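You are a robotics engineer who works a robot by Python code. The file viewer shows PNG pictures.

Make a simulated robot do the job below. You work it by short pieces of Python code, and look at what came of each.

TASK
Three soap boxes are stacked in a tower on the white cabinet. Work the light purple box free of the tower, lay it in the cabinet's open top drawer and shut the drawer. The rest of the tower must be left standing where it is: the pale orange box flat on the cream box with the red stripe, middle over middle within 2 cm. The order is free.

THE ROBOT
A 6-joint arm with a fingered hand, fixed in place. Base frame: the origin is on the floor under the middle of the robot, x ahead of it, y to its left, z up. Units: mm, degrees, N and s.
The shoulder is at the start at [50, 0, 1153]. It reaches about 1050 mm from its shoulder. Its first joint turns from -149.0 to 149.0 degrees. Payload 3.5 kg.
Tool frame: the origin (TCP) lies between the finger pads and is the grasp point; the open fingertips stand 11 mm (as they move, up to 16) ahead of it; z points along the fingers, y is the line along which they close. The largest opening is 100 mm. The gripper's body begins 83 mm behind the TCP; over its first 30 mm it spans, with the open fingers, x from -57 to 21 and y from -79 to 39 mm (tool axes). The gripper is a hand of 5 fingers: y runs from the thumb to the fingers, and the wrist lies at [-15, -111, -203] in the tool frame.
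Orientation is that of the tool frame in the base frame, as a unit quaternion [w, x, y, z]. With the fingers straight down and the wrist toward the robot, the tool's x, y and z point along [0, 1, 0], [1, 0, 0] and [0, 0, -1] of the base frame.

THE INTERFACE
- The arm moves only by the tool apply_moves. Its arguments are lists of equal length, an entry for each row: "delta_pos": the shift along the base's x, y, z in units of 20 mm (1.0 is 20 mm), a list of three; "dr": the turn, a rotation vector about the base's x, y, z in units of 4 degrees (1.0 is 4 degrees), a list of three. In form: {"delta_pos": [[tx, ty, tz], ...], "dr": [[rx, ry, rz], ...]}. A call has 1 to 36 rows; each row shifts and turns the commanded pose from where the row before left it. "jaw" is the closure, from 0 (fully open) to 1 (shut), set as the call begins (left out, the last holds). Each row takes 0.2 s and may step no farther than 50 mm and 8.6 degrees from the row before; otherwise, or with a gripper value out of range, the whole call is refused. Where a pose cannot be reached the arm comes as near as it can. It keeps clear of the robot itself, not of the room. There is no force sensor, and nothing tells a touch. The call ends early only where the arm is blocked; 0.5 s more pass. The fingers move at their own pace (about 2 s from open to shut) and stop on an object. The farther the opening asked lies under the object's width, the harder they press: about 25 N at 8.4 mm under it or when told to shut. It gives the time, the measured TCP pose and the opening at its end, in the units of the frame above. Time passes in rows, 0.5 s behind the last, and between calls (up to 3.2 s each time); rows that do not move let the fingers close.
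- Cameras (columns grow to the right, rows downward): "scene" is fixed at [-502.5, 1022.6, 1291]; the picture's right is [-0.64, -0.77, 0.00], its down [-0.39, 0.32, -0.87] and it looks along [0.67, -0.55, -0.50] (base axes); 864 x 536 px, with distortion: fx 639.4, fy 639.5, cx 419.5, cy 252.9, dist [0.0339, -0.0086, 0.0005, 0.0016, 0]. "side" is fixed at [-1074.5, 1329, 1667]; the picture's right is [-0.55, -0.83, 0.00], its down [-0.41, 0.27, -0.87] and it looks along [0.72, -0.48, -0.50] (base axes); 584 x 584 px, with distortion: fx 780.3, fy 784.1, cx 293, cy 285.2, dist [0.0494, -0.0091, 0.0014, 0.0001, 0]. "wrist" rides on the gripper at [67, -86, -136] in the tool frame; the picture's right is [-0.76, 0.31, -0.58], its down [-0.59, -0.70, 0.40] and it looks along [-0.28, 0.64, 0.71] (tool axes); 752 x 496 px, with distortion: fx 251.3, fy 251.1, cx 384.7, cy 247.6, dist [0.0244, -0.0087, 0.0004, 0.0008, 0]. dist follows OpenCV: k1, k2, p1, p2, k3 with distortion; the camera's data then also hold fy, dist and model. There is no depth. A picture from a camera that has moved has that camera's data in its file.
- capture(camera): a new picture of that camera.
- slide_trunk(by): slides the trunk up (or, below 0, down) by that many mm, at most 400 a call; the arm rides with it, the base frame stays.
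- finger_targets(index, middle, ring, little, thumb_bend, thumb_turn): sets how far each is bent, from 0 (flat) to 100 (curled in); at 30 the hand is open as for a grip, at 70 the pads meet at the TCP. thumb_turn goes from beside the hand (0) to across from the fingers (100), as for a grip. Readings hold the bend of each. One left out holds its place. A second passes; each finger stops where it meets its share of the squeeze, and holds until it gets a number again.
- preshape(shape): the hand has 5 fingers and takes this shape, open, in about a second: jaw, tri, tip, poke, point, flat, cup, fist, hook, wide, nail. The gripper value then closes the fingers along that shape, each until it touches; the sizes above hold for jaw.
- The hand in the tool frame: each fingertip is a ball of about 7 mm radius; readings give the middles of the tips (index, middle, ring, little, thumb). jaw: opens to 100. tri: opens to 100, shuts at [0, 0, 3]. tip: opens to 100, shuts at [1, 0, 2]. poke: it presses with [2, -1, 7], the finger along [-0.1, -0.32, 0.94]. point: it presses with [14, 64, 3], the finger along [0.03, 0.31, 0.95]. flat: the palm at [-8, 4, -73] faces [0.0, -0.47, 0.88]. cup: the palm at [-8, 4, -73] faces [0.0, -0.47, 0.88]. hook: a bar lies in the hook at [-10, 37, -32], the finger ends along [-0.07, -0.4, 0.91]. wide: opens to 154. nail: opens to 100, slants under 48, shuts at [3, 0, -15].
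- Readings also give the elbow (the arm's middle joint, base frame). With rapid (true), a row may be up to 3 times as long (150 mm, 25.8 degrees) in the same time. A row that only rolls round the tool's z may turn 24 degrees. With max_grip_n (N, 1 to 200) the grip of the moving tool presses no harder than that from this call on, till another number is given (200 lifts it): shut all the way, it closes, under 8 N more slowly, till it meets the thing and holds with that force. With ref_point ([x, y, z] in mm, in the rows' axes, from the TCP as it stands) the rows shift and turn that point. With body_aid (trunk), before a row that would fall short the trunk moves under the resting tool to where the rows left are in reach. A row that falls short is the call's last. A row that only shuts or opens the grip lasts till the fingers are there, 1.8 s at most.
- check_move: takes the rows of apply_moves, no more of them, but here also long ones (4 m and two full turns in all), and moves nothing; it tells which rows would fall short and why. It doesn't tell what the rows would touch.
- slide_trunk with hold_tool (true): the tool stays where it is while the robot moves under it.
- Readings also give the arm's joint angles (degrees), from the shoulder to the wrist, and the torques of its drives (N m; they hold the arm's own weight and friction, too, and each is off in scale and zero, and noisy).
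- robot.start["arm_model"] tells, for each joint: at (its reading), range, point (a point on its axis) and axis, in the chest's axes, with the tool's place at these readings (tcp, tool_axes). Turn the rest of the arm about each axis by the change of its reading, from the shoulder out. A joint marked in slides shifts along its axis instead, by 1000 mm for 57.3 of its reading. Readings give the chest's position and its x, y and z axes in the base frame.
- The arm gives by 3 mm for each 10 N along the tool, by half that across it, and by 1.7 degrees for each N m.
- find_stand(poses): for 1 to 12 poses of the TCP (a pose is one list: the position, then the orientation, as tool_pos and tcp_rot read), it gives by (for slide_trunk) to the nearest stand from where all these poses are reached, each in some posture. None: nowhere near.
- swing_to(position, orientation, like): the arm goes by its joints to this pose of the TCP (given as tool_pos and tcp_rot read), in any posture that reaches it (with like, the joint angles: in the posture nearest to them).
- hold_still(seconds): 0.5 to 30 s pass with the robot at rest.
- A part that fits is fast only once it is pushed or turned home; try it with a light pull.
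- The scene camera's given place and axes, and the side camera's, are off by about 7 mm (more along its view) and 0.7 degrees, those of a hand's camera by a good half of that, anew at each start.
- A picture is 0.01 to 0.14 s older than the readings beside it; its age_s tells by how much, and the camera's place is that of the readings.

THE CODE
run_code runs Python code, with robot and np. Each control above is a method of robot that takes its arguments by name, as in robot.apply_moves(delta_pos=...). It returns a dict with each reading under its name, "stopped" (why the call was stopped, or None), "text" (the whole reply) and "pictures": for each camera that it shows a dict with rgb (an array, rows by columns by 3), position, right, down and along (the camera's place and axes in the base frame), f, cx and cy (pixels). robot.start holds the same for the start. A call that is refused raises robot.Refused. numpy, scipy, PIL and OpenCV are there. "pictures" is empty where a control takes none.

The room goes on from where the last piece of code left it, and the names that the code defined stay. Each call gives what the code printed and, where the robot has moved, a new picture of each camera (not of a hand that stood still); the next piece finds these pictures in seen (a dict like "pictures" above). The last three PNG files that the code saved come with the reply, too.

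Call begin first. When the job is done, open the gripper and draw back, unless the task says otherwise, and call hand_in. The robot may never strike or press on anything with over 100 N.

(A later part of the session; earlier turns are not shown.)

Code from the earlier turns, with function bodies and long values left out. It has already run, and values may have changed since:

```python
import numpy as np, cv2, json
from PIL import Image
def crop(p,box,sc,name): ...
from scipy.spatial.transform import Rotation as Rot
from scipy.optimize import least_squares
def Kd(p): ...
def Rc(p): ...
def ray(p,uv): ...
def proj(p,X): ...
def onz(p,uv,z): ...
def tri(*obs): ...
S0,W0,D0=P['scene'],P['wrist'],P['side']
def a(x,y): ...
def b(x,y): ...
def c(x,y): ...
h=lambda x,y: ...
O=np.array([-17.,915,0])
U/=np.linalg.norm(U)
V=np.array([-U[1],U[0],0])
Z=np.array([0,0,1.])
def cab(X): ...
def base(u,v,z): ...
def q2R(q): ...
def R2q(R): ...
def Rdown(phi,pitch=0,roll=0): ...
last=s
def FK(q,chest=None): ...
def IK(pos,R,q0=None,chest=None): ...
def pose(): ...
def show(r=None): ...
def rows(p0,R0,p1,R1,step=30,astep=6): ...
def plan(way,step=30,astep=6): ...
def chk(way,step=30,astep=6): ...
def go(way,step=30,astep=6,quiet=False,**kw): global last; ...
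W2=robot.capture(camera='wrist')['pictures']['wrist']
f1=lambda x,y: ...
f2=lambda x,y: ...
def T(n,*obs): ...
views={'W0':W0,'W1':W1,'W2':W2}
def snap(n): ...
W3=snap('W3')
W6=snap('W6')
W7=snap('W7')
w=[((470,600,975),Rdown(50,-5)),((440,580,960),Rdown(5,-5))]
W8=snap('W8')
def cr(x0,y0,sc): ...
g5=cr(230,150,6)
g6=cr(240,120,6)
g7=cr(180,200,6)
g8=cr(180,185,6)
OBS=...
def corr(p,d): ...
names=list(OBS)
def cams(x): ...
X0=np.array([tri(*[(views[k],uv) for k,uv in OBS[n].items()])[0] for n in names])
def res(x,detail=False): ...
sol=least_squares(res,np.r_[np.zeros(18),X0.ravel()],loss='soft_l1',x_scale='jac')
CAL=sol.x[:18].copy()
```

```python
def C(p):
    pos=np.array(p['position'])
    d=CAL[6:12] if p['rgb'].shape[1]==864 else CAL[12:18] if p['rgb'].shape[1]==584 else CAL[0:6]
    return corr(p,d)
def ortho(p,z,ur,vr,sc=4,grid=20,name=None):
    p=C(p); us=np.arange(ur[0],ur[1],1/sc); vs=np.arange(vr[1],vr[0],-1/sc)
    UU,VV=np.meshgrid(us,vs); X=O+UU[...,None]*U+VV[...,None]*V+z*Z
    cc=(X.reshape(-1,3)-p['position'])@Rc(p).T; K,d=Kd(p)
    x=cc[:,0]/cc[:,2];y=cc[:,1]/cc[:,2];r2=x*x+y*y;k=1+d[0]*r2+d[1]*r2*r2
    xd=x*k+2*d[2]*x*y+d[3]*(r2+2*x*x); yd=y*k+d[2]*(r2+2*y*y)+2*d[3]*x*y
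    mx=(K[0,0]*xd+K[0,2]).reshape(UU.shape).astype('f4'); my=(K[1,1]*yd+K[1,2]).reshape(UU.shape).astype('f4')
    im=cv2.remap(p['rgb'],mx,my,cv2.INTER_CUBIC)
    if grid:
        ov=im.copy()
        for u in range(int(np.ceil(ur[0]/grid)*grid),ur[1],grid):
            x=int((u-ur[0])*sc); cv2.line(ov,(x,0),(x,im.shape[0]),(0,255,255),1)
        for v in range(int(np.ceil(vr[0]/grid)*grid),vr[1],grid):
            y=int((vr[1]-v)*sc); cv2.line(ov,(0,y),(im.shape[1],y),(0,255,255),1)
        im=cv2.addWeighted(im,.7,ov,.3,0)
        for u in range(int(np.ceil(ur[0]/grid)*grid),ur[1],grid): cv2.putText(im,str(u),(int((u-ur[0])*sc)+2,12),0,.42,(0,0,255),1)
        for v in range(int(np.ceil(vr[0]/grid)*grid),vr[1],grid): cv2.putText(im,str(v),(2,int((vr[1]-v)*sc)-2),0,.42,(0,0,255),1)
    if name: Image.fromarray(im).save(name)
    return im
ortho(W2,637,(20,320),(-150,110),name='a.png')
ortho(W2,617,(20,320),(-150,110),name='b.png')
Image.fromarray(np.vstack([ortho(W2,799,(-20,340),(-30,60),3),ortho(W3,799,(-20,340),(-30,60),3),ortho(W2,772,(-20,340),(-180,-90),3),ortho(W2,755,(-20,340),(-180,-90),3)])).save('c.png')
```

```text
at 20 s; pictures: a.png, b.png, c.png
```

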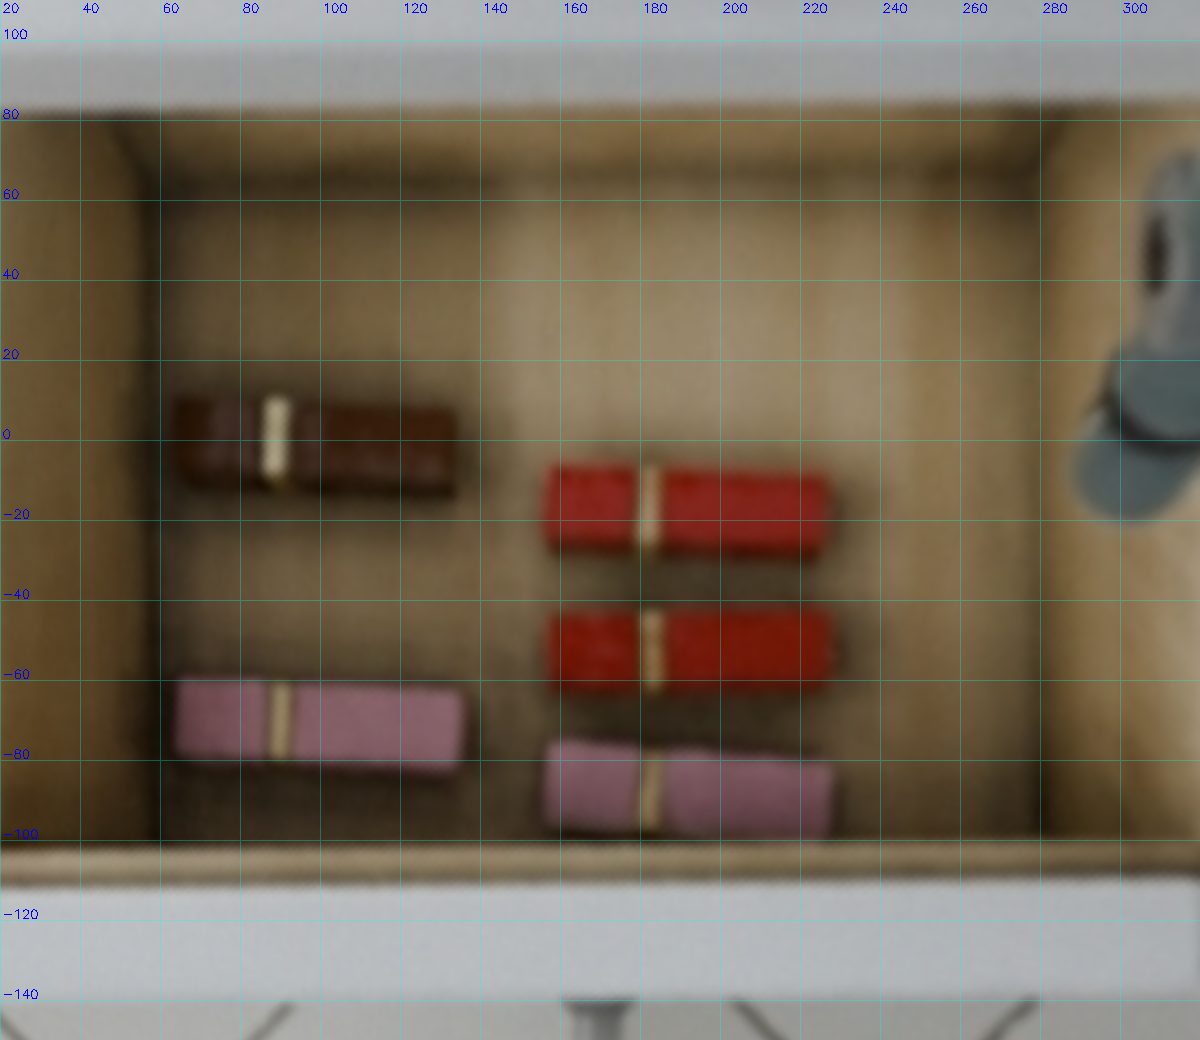

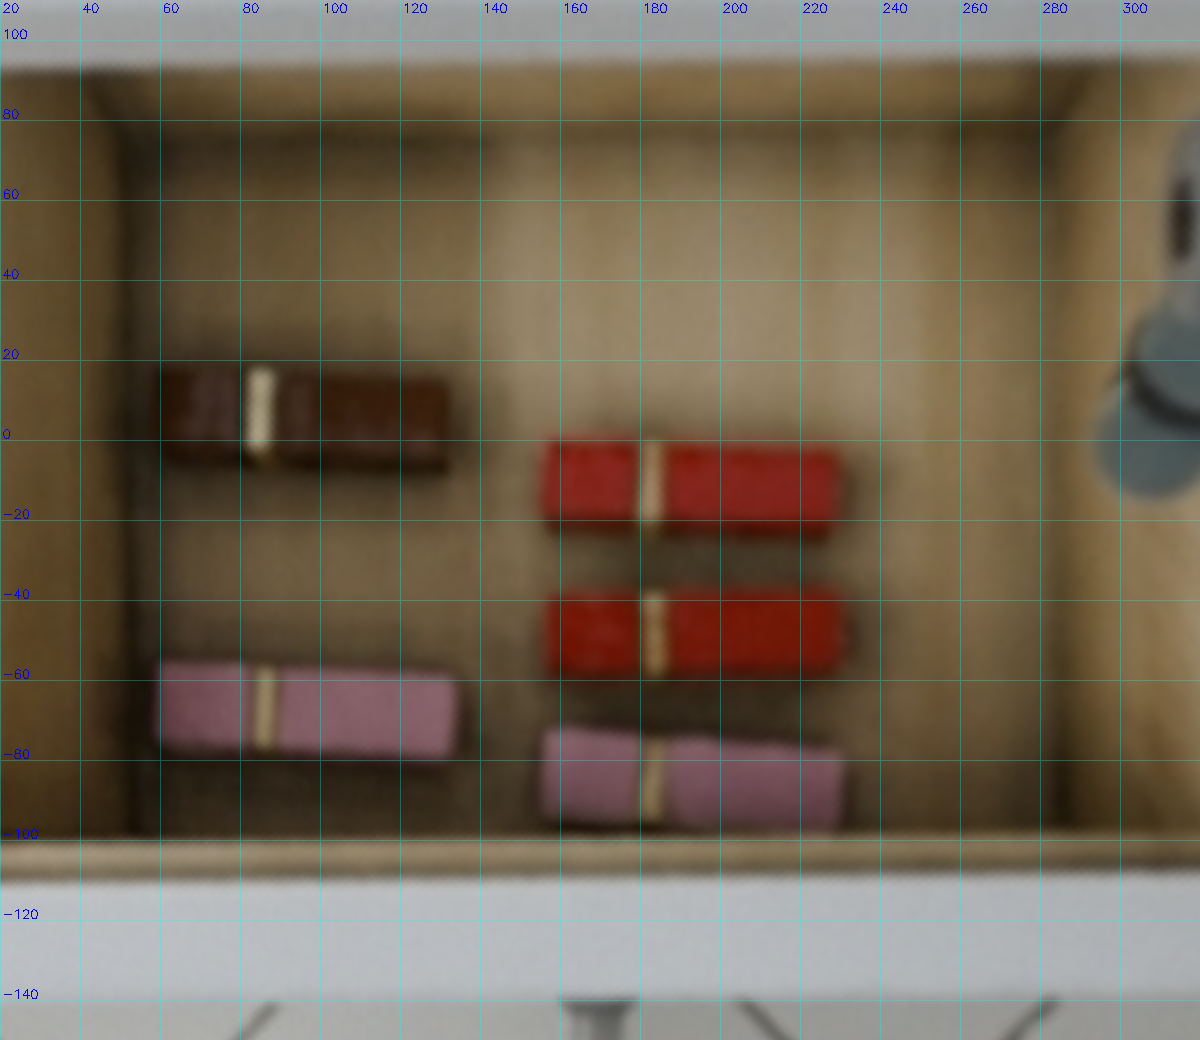

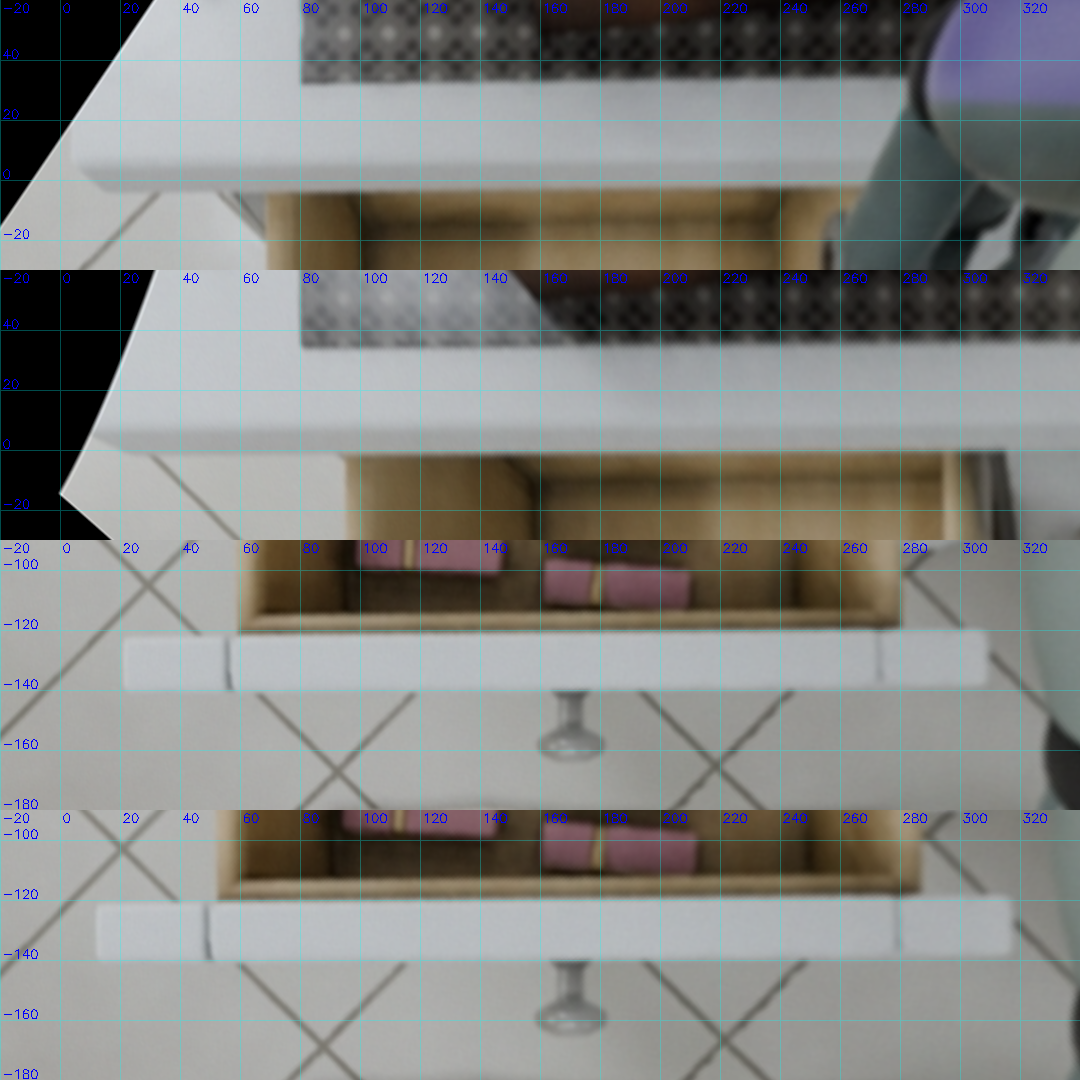

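```python
pp=np.array([40,650,1010.]); Sc=C(S0)
xv=Sc['position']-(pp+[-30,-40,80]); xv/=np.linalg.norm(xv); yv=np.cross(xv,[0,0,1.]); yv/=np.linalg.norm(yv); zv=np.cross(xv,yv)
Rside=np.array([xv,yv,zv]).T; print(Rside, IK(pp,Rside))
w=[((400,590,1000),Rdown(45,-10)),((250,580,1010),Rdown(50,-15)),((130,600,1010),Rdown(55,-5)),(pp,Rside)]
for p_,R_ in w: print(cab(p_),IK(np.array(p_),R_))
chk(w)
```

```text
[[-0.7  0.6 -0.2]
 [ 0.6  0.8  0.2]
 [ 0.3 -0.  -1. ]] [-92.9  95.2   0.    2.4 -16.  -58.2  51.3]
[ 524.2   68.8 1000. ] [-59.9  96.2   0.    7.6  -7.2 -70.1  15.7]
[ 426.  -45. 1010.] [-71.8  98.4   0.    4.7  -8.2 -77.9  22. ]
[ 327.5 -116.5 1010. ] [-85.9  97.6   0.    2.3 -16.9 -70.2  32.8]
[ 228.7 -145.5 1010. ] [-92.9  95.2   0.    2.4 -16.  -58.2  51.3]
22 rows: every row is in reach
fingertips at the last pose, as now bent (base frame): [[72.0, 695.0, 1011.0], [85.0, 687.0, 1003.0], [99.0, 676.0, 1002.0], [112.0, 660.0, 1018.0], [5.0, 604.0, 1007.0]]
at 20 s; pictures: scene, wrist, side
```

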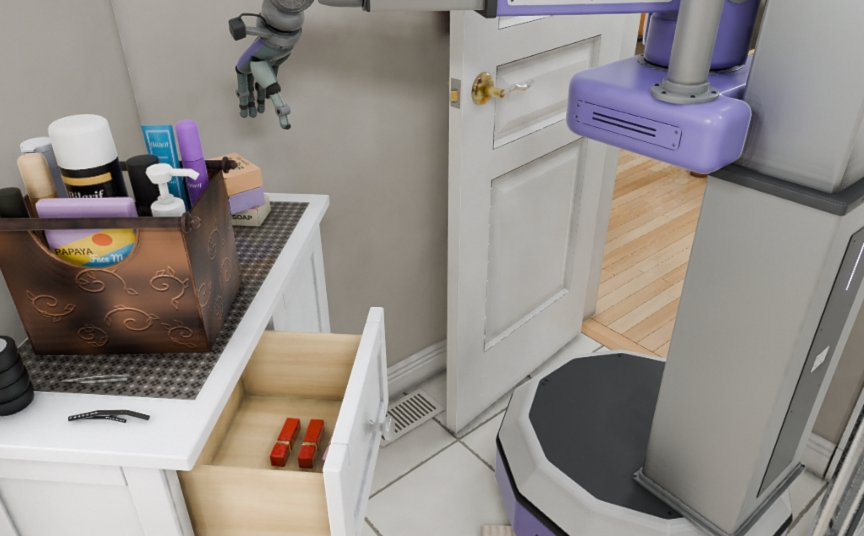

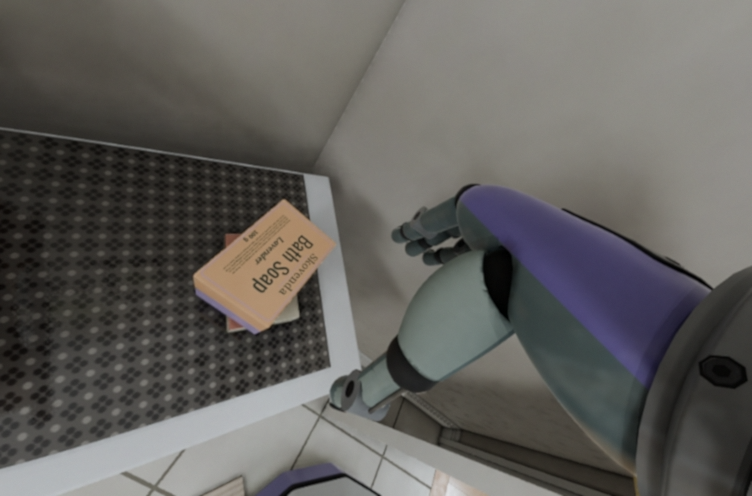

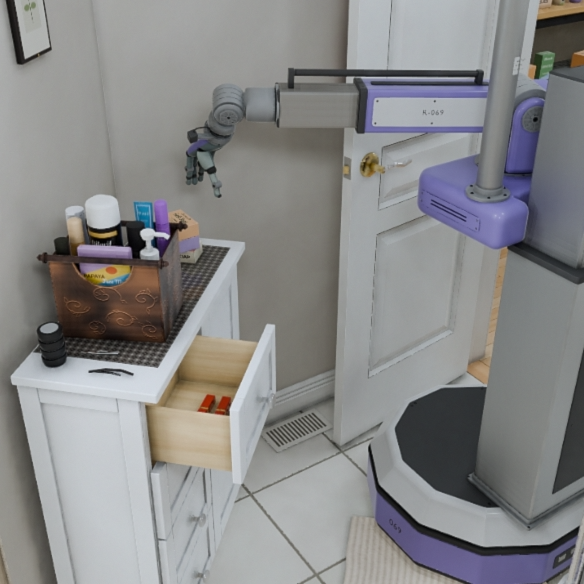

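```python
pp=np.array([40,650,940.])
xv=Sc['position']-(pp+[-30,-40,100]); xv/=np.linalg.norm(xv); yv=np.cross(xv,[0,0,1.]); yv/=np.linalg.norm(yv); zv=np.cross(xv,yv)
Rside=np.array([xv,yv,zv]).T
w[-1]=(pp,Rside)
go(w)
def grip(j,n=8,**kw):
    global last
    last=robot.apply_moves(delta_pos=[[0,0,0]]*n,dr=[[0,0,0]]*n,jaw=j,**kw); show(); return last
grip(0.4)
def plane(p,o,e1,e2,r1,r2,sc=3,grid=20):
    p=C(p); A,B=np.meshgrid(np.arange(r1[0],r1[1],1/sc),np.arange(r2[0],r2[1],1/sc))
    X=o+A[...,None]*e1+B[...,None]*e2
    cc=(X.reshape(-1,3)-p['position'])@Rc(p).T; K,d=Kd(p)
    x=cc[:,0]/cc[:,2];y=cc[:,1]/cc[:,2];r2_=x*x+y*y;k=1+d[0]*r2_+d[1]*r2_**2
    xd=x*k+2*d[2]*x*y+d[3]*(r2_+2*x*x); yd=y*k+d[2]*(r2_+2*y*y)+2*d[3]*x*y
    im=cv2.remap(p['rgb'],(K[0,0]*xd+K[0,2]).reshape(A.shape).astype('f4'),(K[1,1]*yd+K[1,2]).reshape(A.shape).astype('f4'),cv2.INTER_CUBIC)
    ov=im.copy()
    g1=range(int(np.ceil(r1[0]/grid)*grid),r1[1],grid); g2=range(int(np.ceil(r2[0]/grid)*grid),r2[1],grid)
    for u in g1: x=int((u-r1[0])*sc); cv2.line(ov,(x,0),(x,im.shape[0]),(0,255,255),1)
    for v in g2: y=int((v-r2[0])*sc); cv2.line(ov,(0,y),(im.shape[1],y),(0,255,255),1)
    im=cv2.addWeighted(im,.7,ov,.3,0)
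    for u in g1: cv2.putText(im,str(u),(int((u-r1[0])*sc)+2,12),0,.42,(255,0,0),1)
    for v in g2: cv2.putText(im,str(v),(2,int((v-r2[0])*sc)-2),0,.42,(255,0,0),1)
    return im
Sp=robot.capture(camera='scene')['pictures']['scene']; p_,R_=pose()
im=plane(Sp,p_-8*R_[:,0],R_[:,1],R_[:,2],(-200,90),(-270,30),4)
for t in last['fingertips']: cv2.circle(im,(int((t[1]+200)*4),int((t[2]+270)*4)),28,(255,0,0),1)
Image.fromarray(im).save('a.png')
```

```text
t 26.2 pos [42.0, 650.4, 938.1] cab [ 229.8 -143.7  938.1] rot [-0.165, 0.328, 0.928, 0.057] w 100.0 stopped None 
  q [-91.4, 86.9, 0.0, 1.7, -14.2, -47.4, 53.1] tq [0.99, 18.88, 0.97, -1.53, -0.16, 0.61, 0.07] chest z 1153.1 
  bend [30.0, 30.0, 30.0, 30.0, 30.0, 98.0] tips [[6.0, 54.6, -0.1], [-11.1, 56.6, 4.0], [-27.7, 56.9, -0.6], [-44.1, 52.8, -21.5], [-0.4, -58.2, 3.3]]
t 29.1 pos [42.1, 650.3, 938.2] cab [ 230.  -143.7  938.2] rot [-0.165, 0.328, 0.928, 0.057] w 60.1 stopped None 
  q [-91.4, 86.9, 0.0, 1.7, -14.2, -47.4, 53.1] tq [0.18, 17.61, 0.59, -2.41, -0.11, 0.7, 0.07] chest z 1153.1 
  bend [46.0, 46.0, 46.0, 48.0, 46.0, 100.0] tips [[6.2, 36.8, 3.7], [-10.9, 37.1, 4.1], [-26.9, 36.8, 1.4], [-43.3, 38.7, -13.9], [0.0, -38.0, 2.8]]
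at 29 s; pictures: scene, wrist, side, a.png
```

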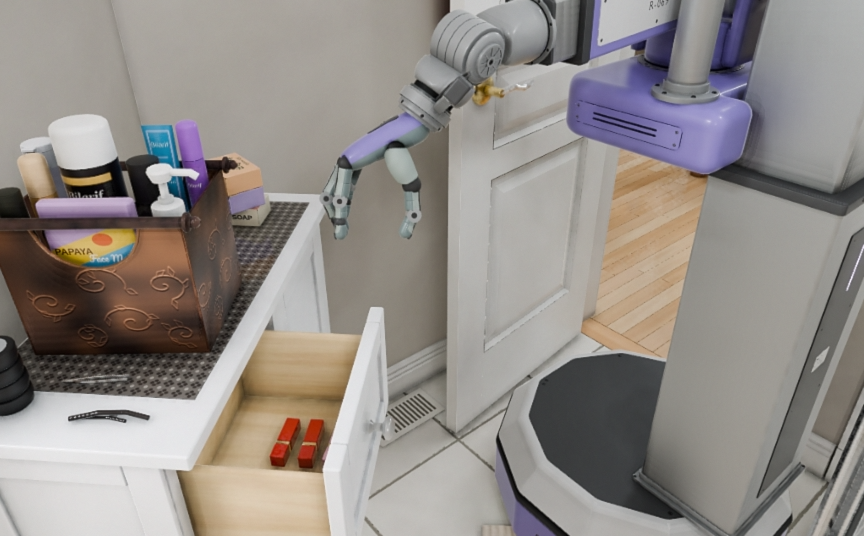

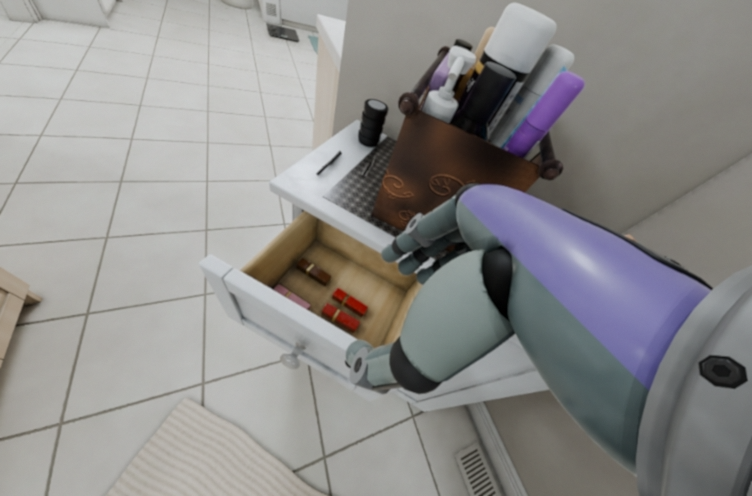

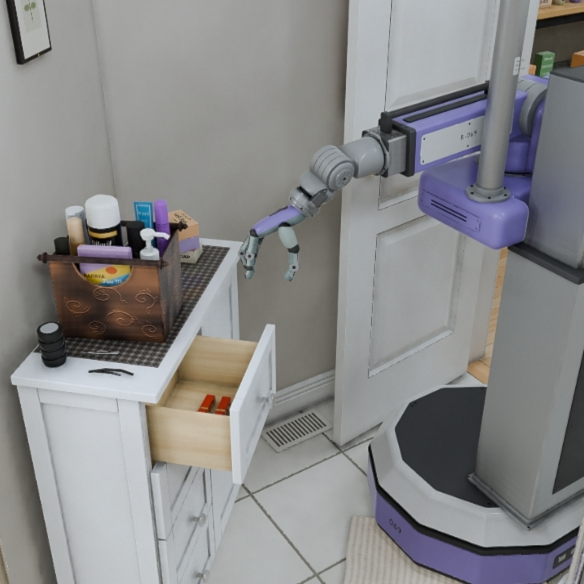

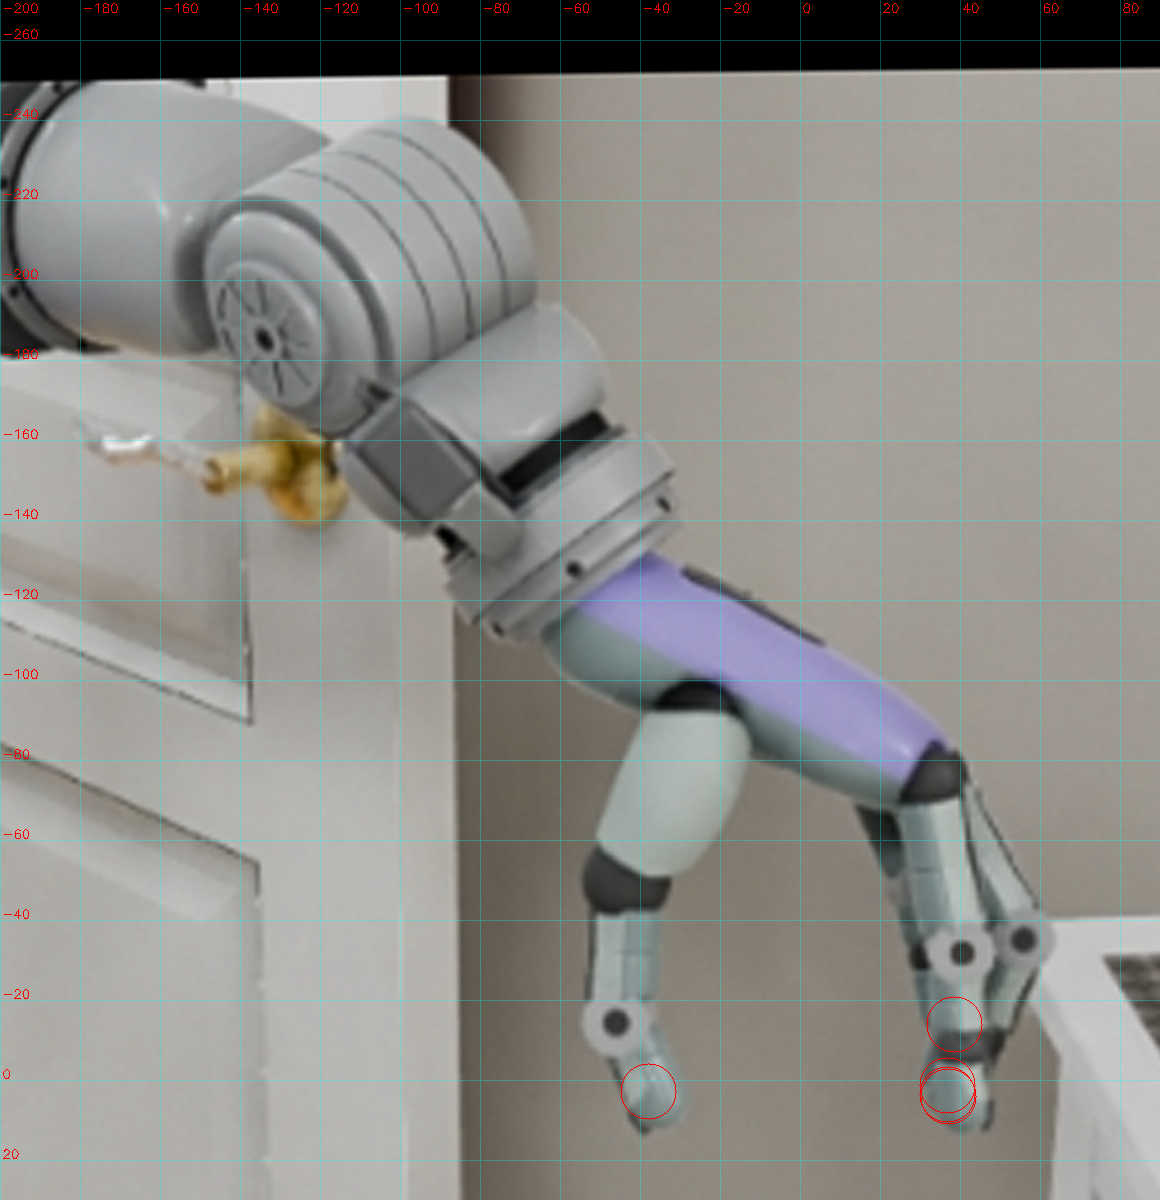

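```python
def prof(r1=(-80,90),r2=(-110,30)):
    Sp=robot.capture(camera='scene')['pictures']['scene']; p_,R_=pose()
    im=plane(Sp,p_-8*R_[:,0],R_[:,1],R_[:,2],r1,r2,4)
    for t in last['fingertips']: cv2.circle(im,(int((t[1]-r1[0])*4),int((t[2]-r2[0])*4)),28,(255,0,0),1)
    return im
ims=[]
last=robot.finger_targets(middle=100); last=robot.hold_still(seconds=1); show(); ims.append(prof())
last=robot.finger_targets(middle=100,index=20,thumb_bend=30); last=robot.hold_still(seconds=1); show(); ims.append(prof())
last=robot.preshape(shape='tip'); grip(0.4); ims.append(prof())
last=robot.preshape(shape='tri'); grip(0.4); ims.append(prof())
Image.fromarray(np.vstack([np.hstack(ims[:2]),np.hstack(ims[2:])])).save('a.png')
```

```text
t 31.4 pos [42.0, 650.3, 938.2] cab [ 229.9 -143.8  938.2] rot [-0.165, 0.328, 0.928, 0.057] w 60.5 stopped None 
  q [-91.4, 86.9, 0.0, 1.7, -14.2, -47.4, 53.1] tq [0.43, 18.03, 0.14, -1.9, -0.13, 0.66, 0.12] chest z 1153.1 
  bend [46.0, 96.0, 46.0, 48.0, 46.0, 100.0] tips [[6.2, 36.8, 3.7], [-10.4, -21.6, -37.9], [-26.9, 36.8, 1.4], [-43.3, 38.7, -13.9], [0.0, -38.0, 2.8]]
t 33.5 pos [42.0, 650.3, 938.2] cab [ 229.9 -143.8  938.2] rot [-0.165, 0.328, 0.928, 0.057] w 112.9 stopped None 
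  q [-91.4, 86.9, 0.0, 1.7, -14.2, -47.4, 53.1] tq [0.99, 17.97, 0.7, -2.04, -0.18, 0.68, 0.16] chest z 1153.1 
  bend [20.0, 100.0, 46.0, 48.0, 30.0, 100.0] tips [[8.2, 70.1, -7.4], [-9.5, -19.6, -45.1], [-26.9, 36.8, 1.4], [-43.3, 38.7, -13.9], [-3.1, -58.0, 3.1]]
t 36.7 pos [42.0, 650.3, 938.2] cab [ 229.9 -143.8  938.2] rot [-0.165, 0.328, 0.928, 0.057] w 59.6 stopped None 
  q [-91.4, 86.9, 0.0, 1.7, -14.2, -47.4, 53.1] tq [0.53, 18.25, 0.82, -2.52, -0.16, 0.66, 0.04] chest z 1153.1 
  bend [45.0, 91.0, 94.0, 96.0, 44.0, 100.0] tips [[0.6, 36.8, 3.8], [-8.6, -11.7, -31.9], [-23.7, -15.6, -41.1], [-32.5, -15.7, -47.6], [-0.5, -37.8, 1.9]]
t 40.4 pos [42.0, 650.3, 938.2] cab [ 229.9 -143.8  938.2] rot [-0.165, 0.328, 0.928, 0.057] w 58.4 stopped None 
  q [-91.4, 86.9, 0.0, 1.7, -14.2, -47.4, 53.1] tq [0.57, 17.98, 0.08, -2.08, -0.15, 0.67, 0.04] chest z 1153.1 
  bend [46.0, 46.0, 94.0, 96.0, 47.0, 100.0] tips [[8.7, 37.3, 3.4], [-8.9, 36.7, 3.3], [-23.3, -17.1, -41.7], [-33.1, -16.1, -49.0], [-0.1, -37.7, 3.2]]
at 40 s; pictures: scene, wrist, side, a.png
```

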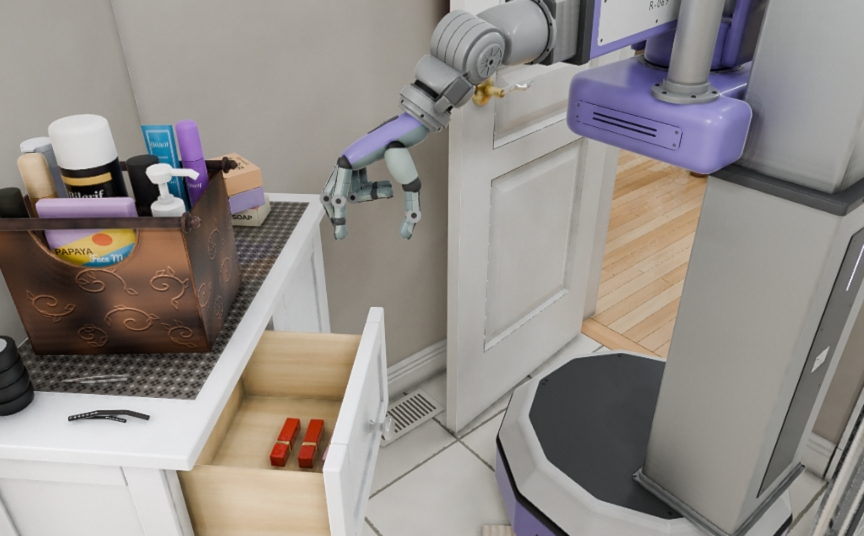

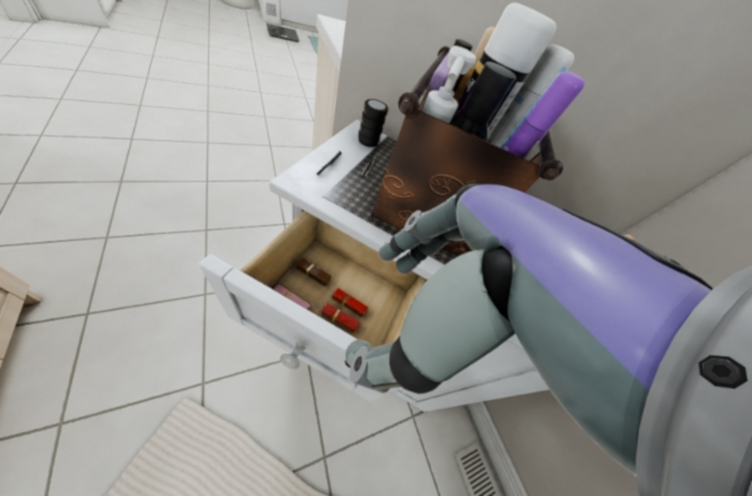

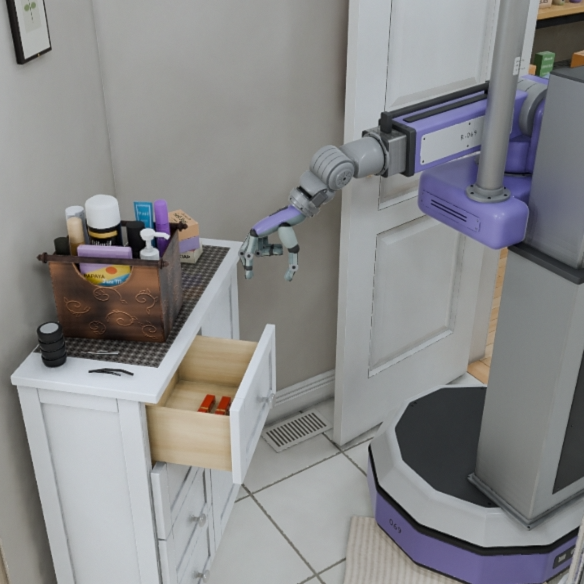

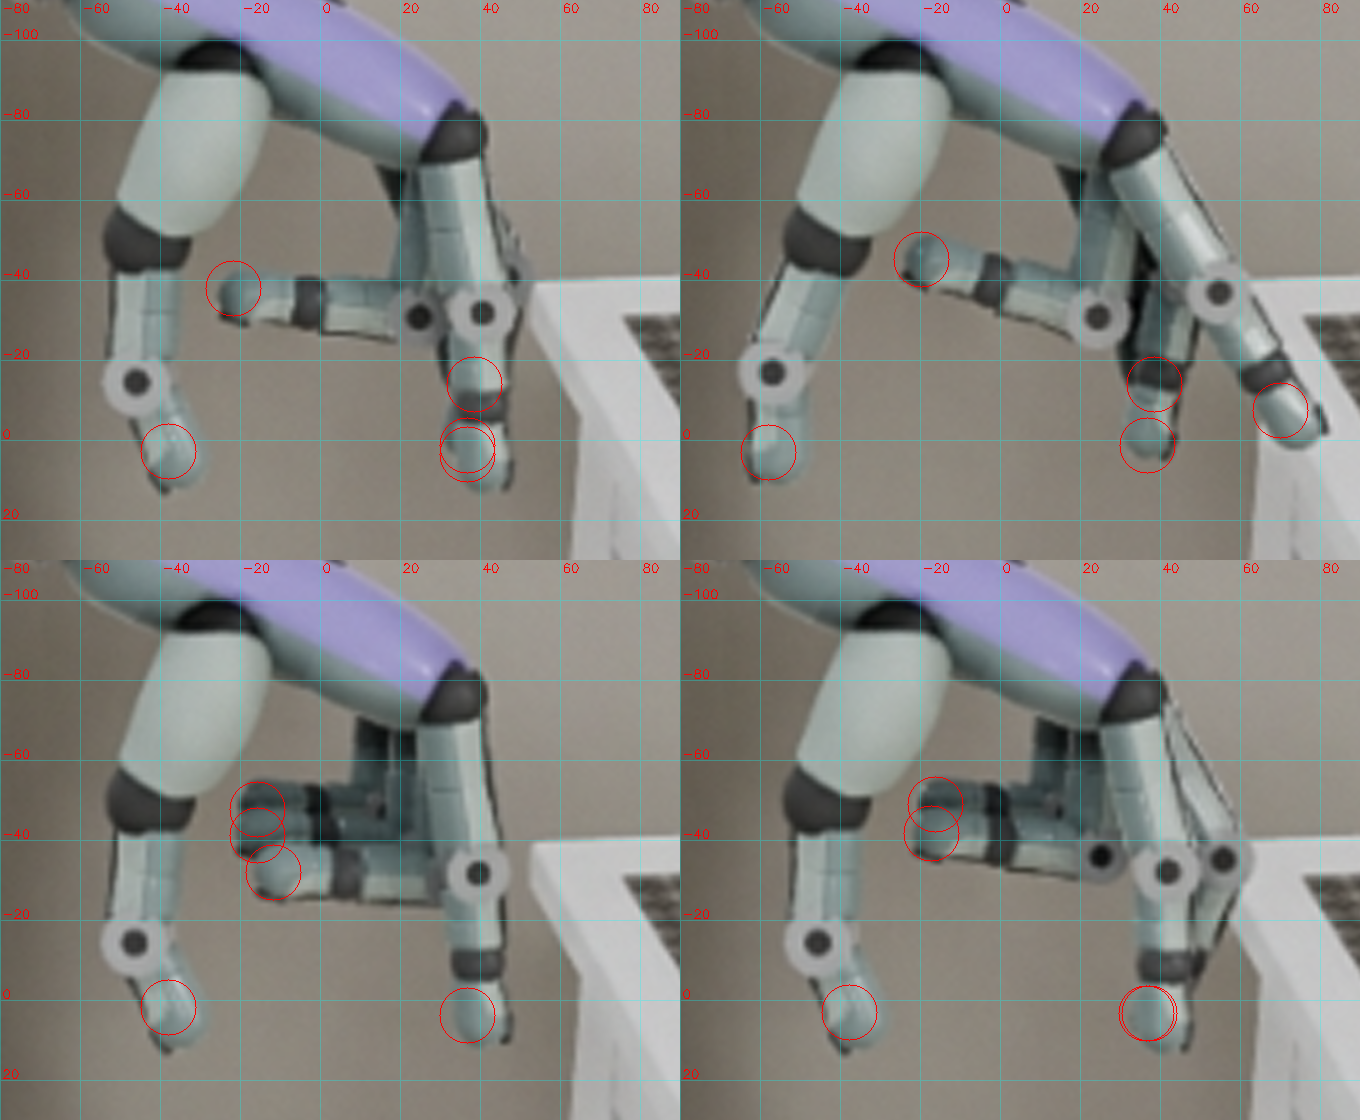

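```python
last=robot.preshape(shape='tip'); grip(0.4)
pp=np.array([-60,660,960.])
yv=Sc['position']-(pp+[0,0,70]); yv/=np.linalg.norm(yv); xv=np.cross([0,0,1.],yv); xv/=np.linalg.norm(xv); zv=np.cross(xv,yv)
Rback=np.array([xv,yv,zv]).T; print(Rback,IK(pp,Rback))
pp=np.array([-140,720,950.])
yv=Sc['position']-(pp+[0,0,70]); yv/=np.linalg.norm(yv); xv=np.cross([0,0,1.],yv); xv/=np.linalg.norm(xv); zv=np.cross(xv,yv)
Rback=np.array([xv,yv,zv]).T; print(Rback,IK(pp,Rback),cab(pp))
w=[((-30,690,950),Rdown(80,5)),(pp,Rback)]
chk(w)
```

```text
t 43.9 pos [42.0, 650.3, 938.2] cab [ 229.9 -143.8  938.2] rot [-0.165, 0.328, 0.928, 0.057] w 58.0 stopped None 
  q [-91.4, 86.9, 0.0, 1.7, -14.2, -47.4, 53.1] tq [0.65, 18.24, 0.83, -1.68, -0.17, 0.62, 0.07] chest z 1153.1 
  bend [46.0, 91.0, 94.0, 96.0, 44.0, 100.0] tips [[0.2, 37.1, 2.9], [-9.0, -12.5, -31.5], [-23.3, -17.1, -41.7], [-33.1, -16.1, -49.0], [-0.2, -38.1, 3.2]]
[[-0.6 -0.7 -0.3]
 [-0.8  0.6  0.3]
 [ 0.   0.4 -0.9]] [-85.8  84.6   0.    4.6  58.6 -56.8 -76.5]
[[-0.6 -0.7 -0.4]
 [-0.8  0.6  0.3]
 [ 0.   0.5 -0.9]] [-92.9  82.4   0.    7.6  64.7 -47.9 -78.3] [  52.5 -224.5  950. ]
17 rows: every row is in reach
fingertips at the last pose, as now bent (base frame): [[-166.0, 740.0, 967.0], [-114.0, 708.0, 974.0], [-99.0, 713.0, 979.0], [-90.0, 719.0, 987.0], [-116.0, 698.0, 930.0]]
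at 44 s; pictures: scene, wrist, side
```

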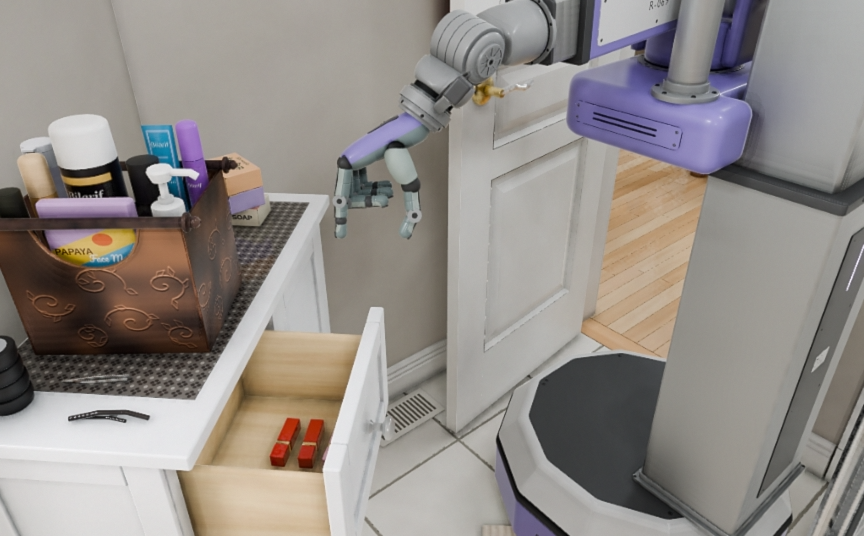

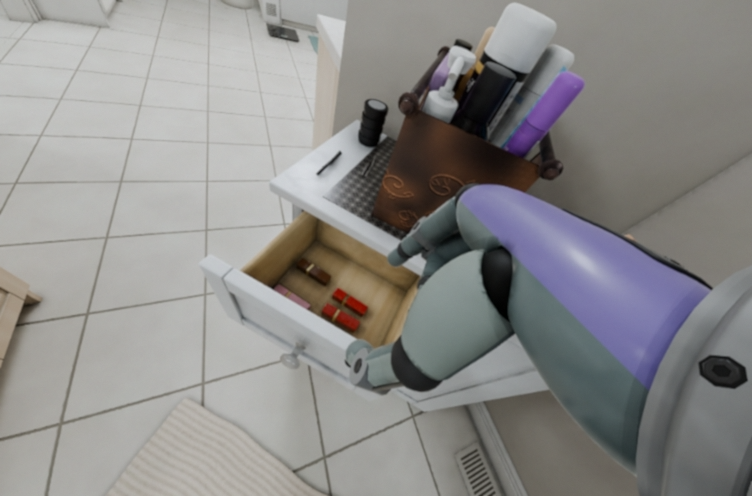

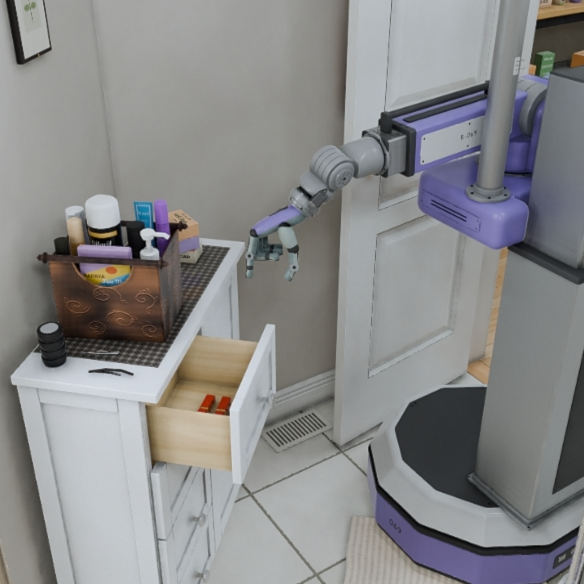

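```python
go(w)
Sp2=robot.capture(camera='scene')['pictures']['scene']; p_,R_=pose()
im=plane(Sp2,p_+10*R_[:,1],R_[:,0],R_[:,2],(-100,120),(-230,30),4)
Image.fromarray(im).save('a.png')
```

```text
t 48.0 pos [-140.3, 718.5, 950.6] cab [  53.4 -225.8  950.6] rot [-0.107, -0.408, 0.876, 0.233] w 58.0 stopped None 
  q [-92.8, 82.5, 0.0, 7.2, 65.3, -47.7, -78.8] tq [0.6, 20.59, 0.86, -3.05, 0.65, 0.27, 0.17] chest z 1153.1 
  bend [46.0, 91.0, 94.0, 96.0, 44.0, 100.0] tips [[0.2, 37.1, 2.9], [-9.0, -12.5, -31.5], [-23.3, -17.1, -41.7], [-33.1, -16.1, -49.0], [-0.2, -38.1, 3.2]]
at 48 s; pictures: scene, wrist, side, a.png
```

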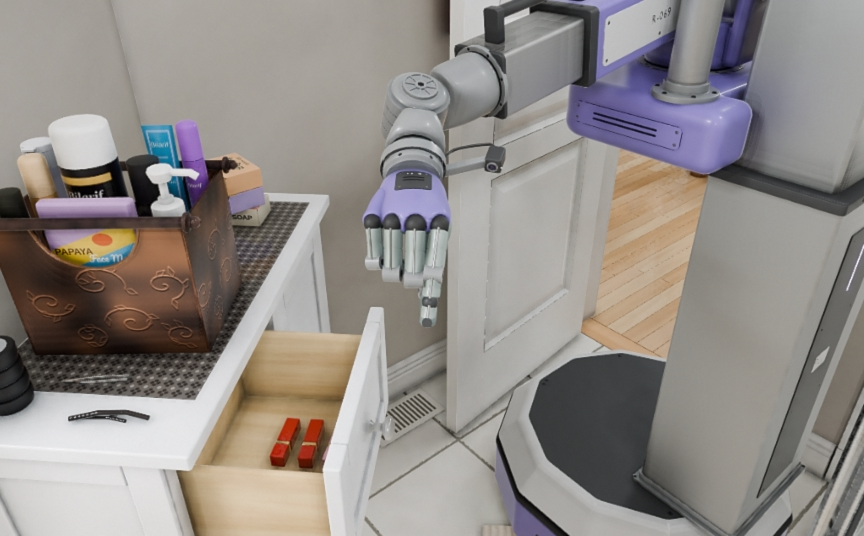

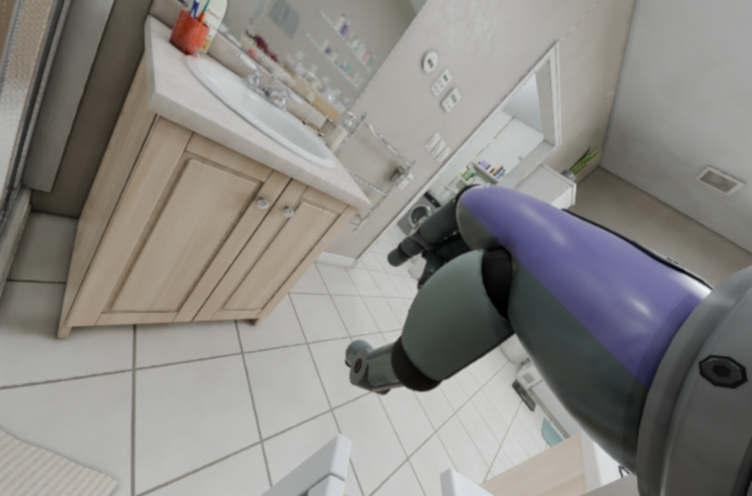

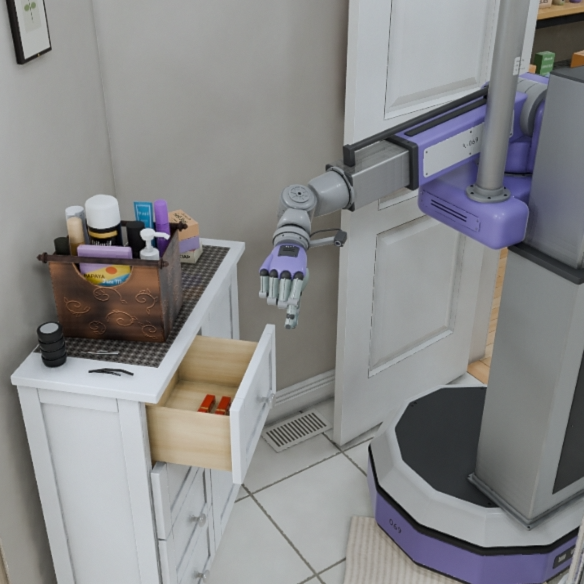

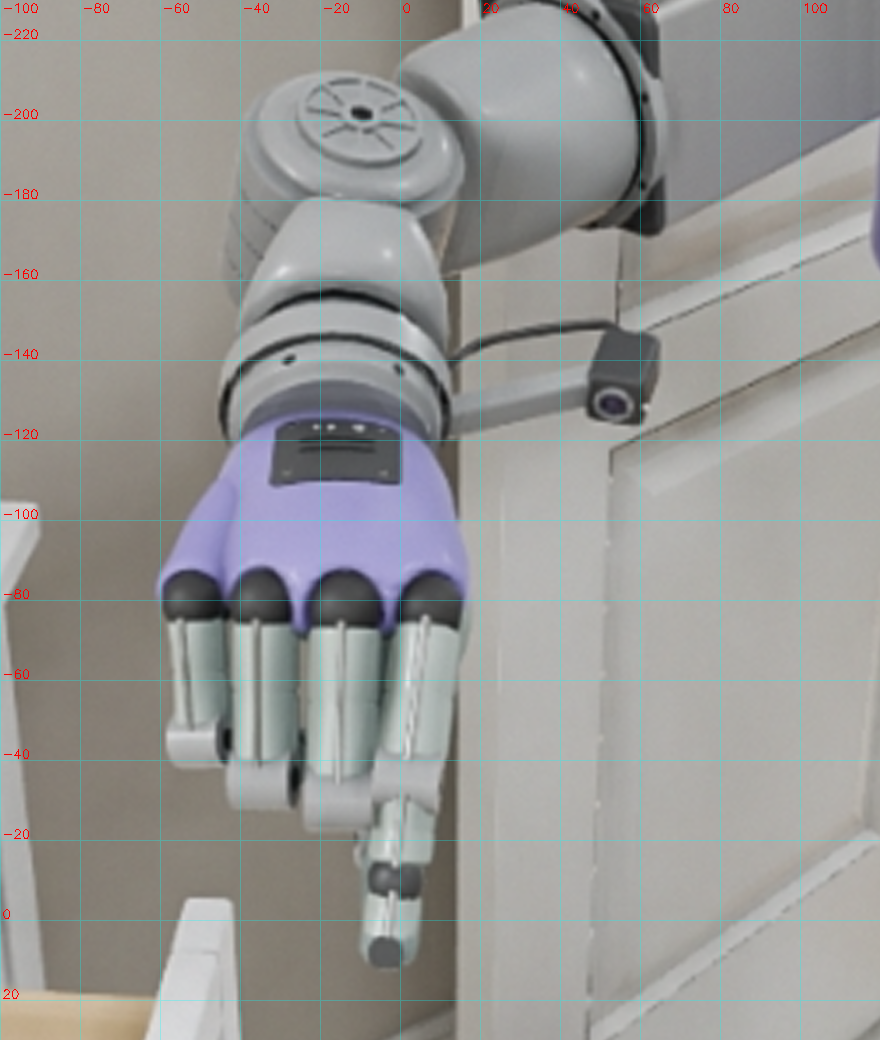

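```python
w=[(base(150,-230,950),Rdown(75,10)),(base(230,-215,900),Rdown(50,15)),(base(250,-215,800),Rdown(45,30))]
for p_,R_ in w: print(p_,IK(np.array(p_),R_))
chk(w)
```

```text
[-75.5 646.7 950. ] [-106.5   87.5    0.     2.6  -30.3  -49.2   43.5]
[ -8.6 600.3 900. ] [-107.8   80.1    0.     1.1  128.7   58.7 -102.7]
[  5.4 586.  800. ] [-111.7   63.6    0.     2.5  102.5   60.1  -71.8]
21 rows: every row is in reach
fingertips at the last pose, as now bent (base frame): [[29.0, 609.0, 816.0], [-7.0, 560.0, 822.0], [-3.0, 544.0, 828.0], [2.0, 535.0, 835.0], [-17.0, 563.0, 779.0]]
at 48 s; pictures: scene, wrist, side
```

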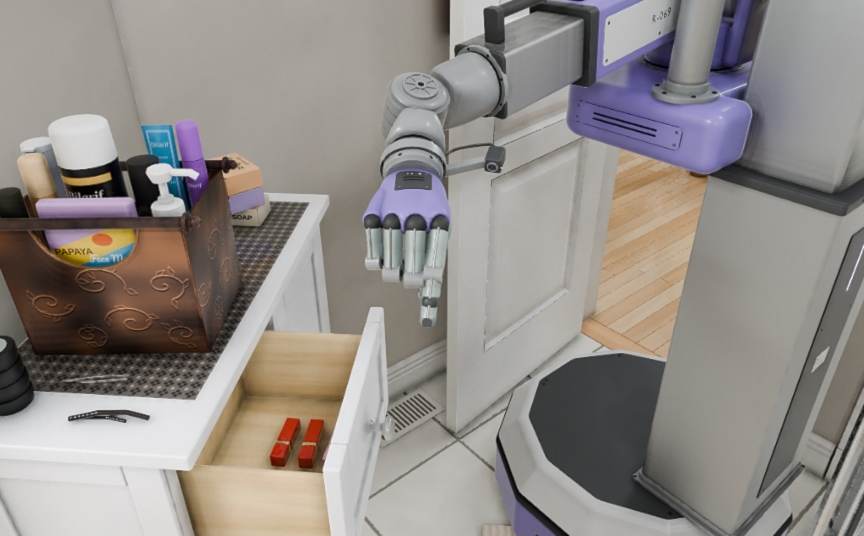

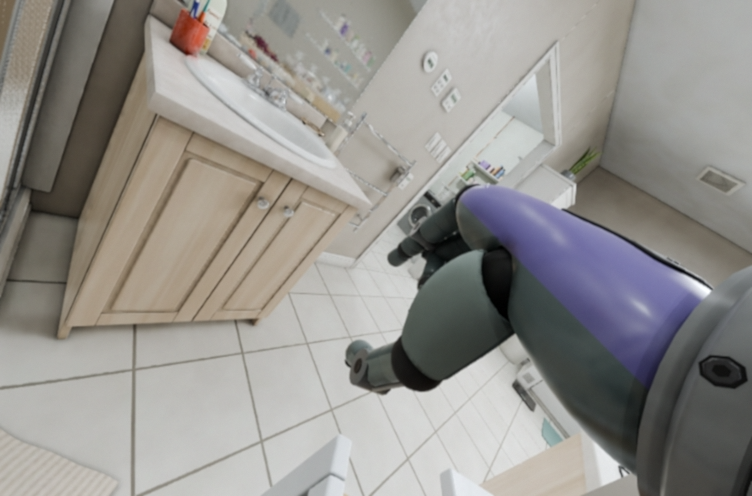

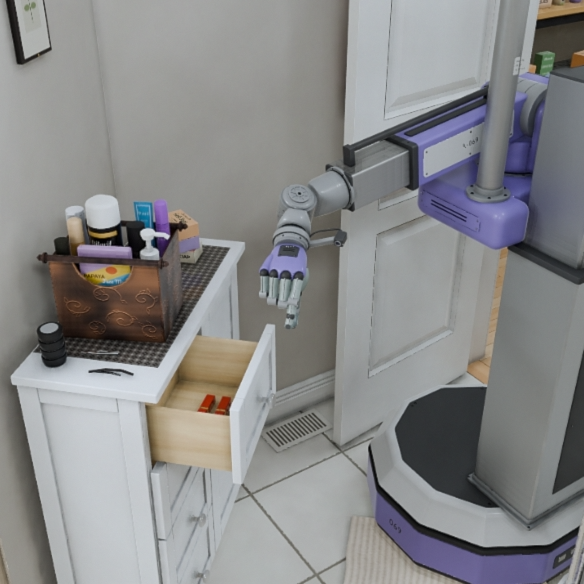

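```python
go(w); W9=snap('W9')
crop(W9,(150,100,450,400),4,'a.png')
```

```text
t 52.6 pos [5.0, 584.6, 801.6] cab [ 250.7 -216.3  801.6] rot [0.096, 0.369, 0.893, 0.241] w 58.0 stopped None 
  q [-111.7, 63.6, 0.0, 2.2, -77.6, -59.7, 108.6] tq [0.37, 16.54, 0.51, -10.98, -0.67, -0.26, 0.1] chest z 1153.1 
  bend [46.0, 91.0, 94.0, 96.0, 44.0, 100.0] tips [[0.2, 37.1, 2.9], [-9.0, -12.5, -31.5], [-23.3, -17.1, -41.7], [-33.1, -16.1, -49.0], [-0.2, -38.1, 3.2]]
W9 cam [ 184.9 -359.1  876.5]
at 53 s; pictures: scene, wrist, side, a.png
```

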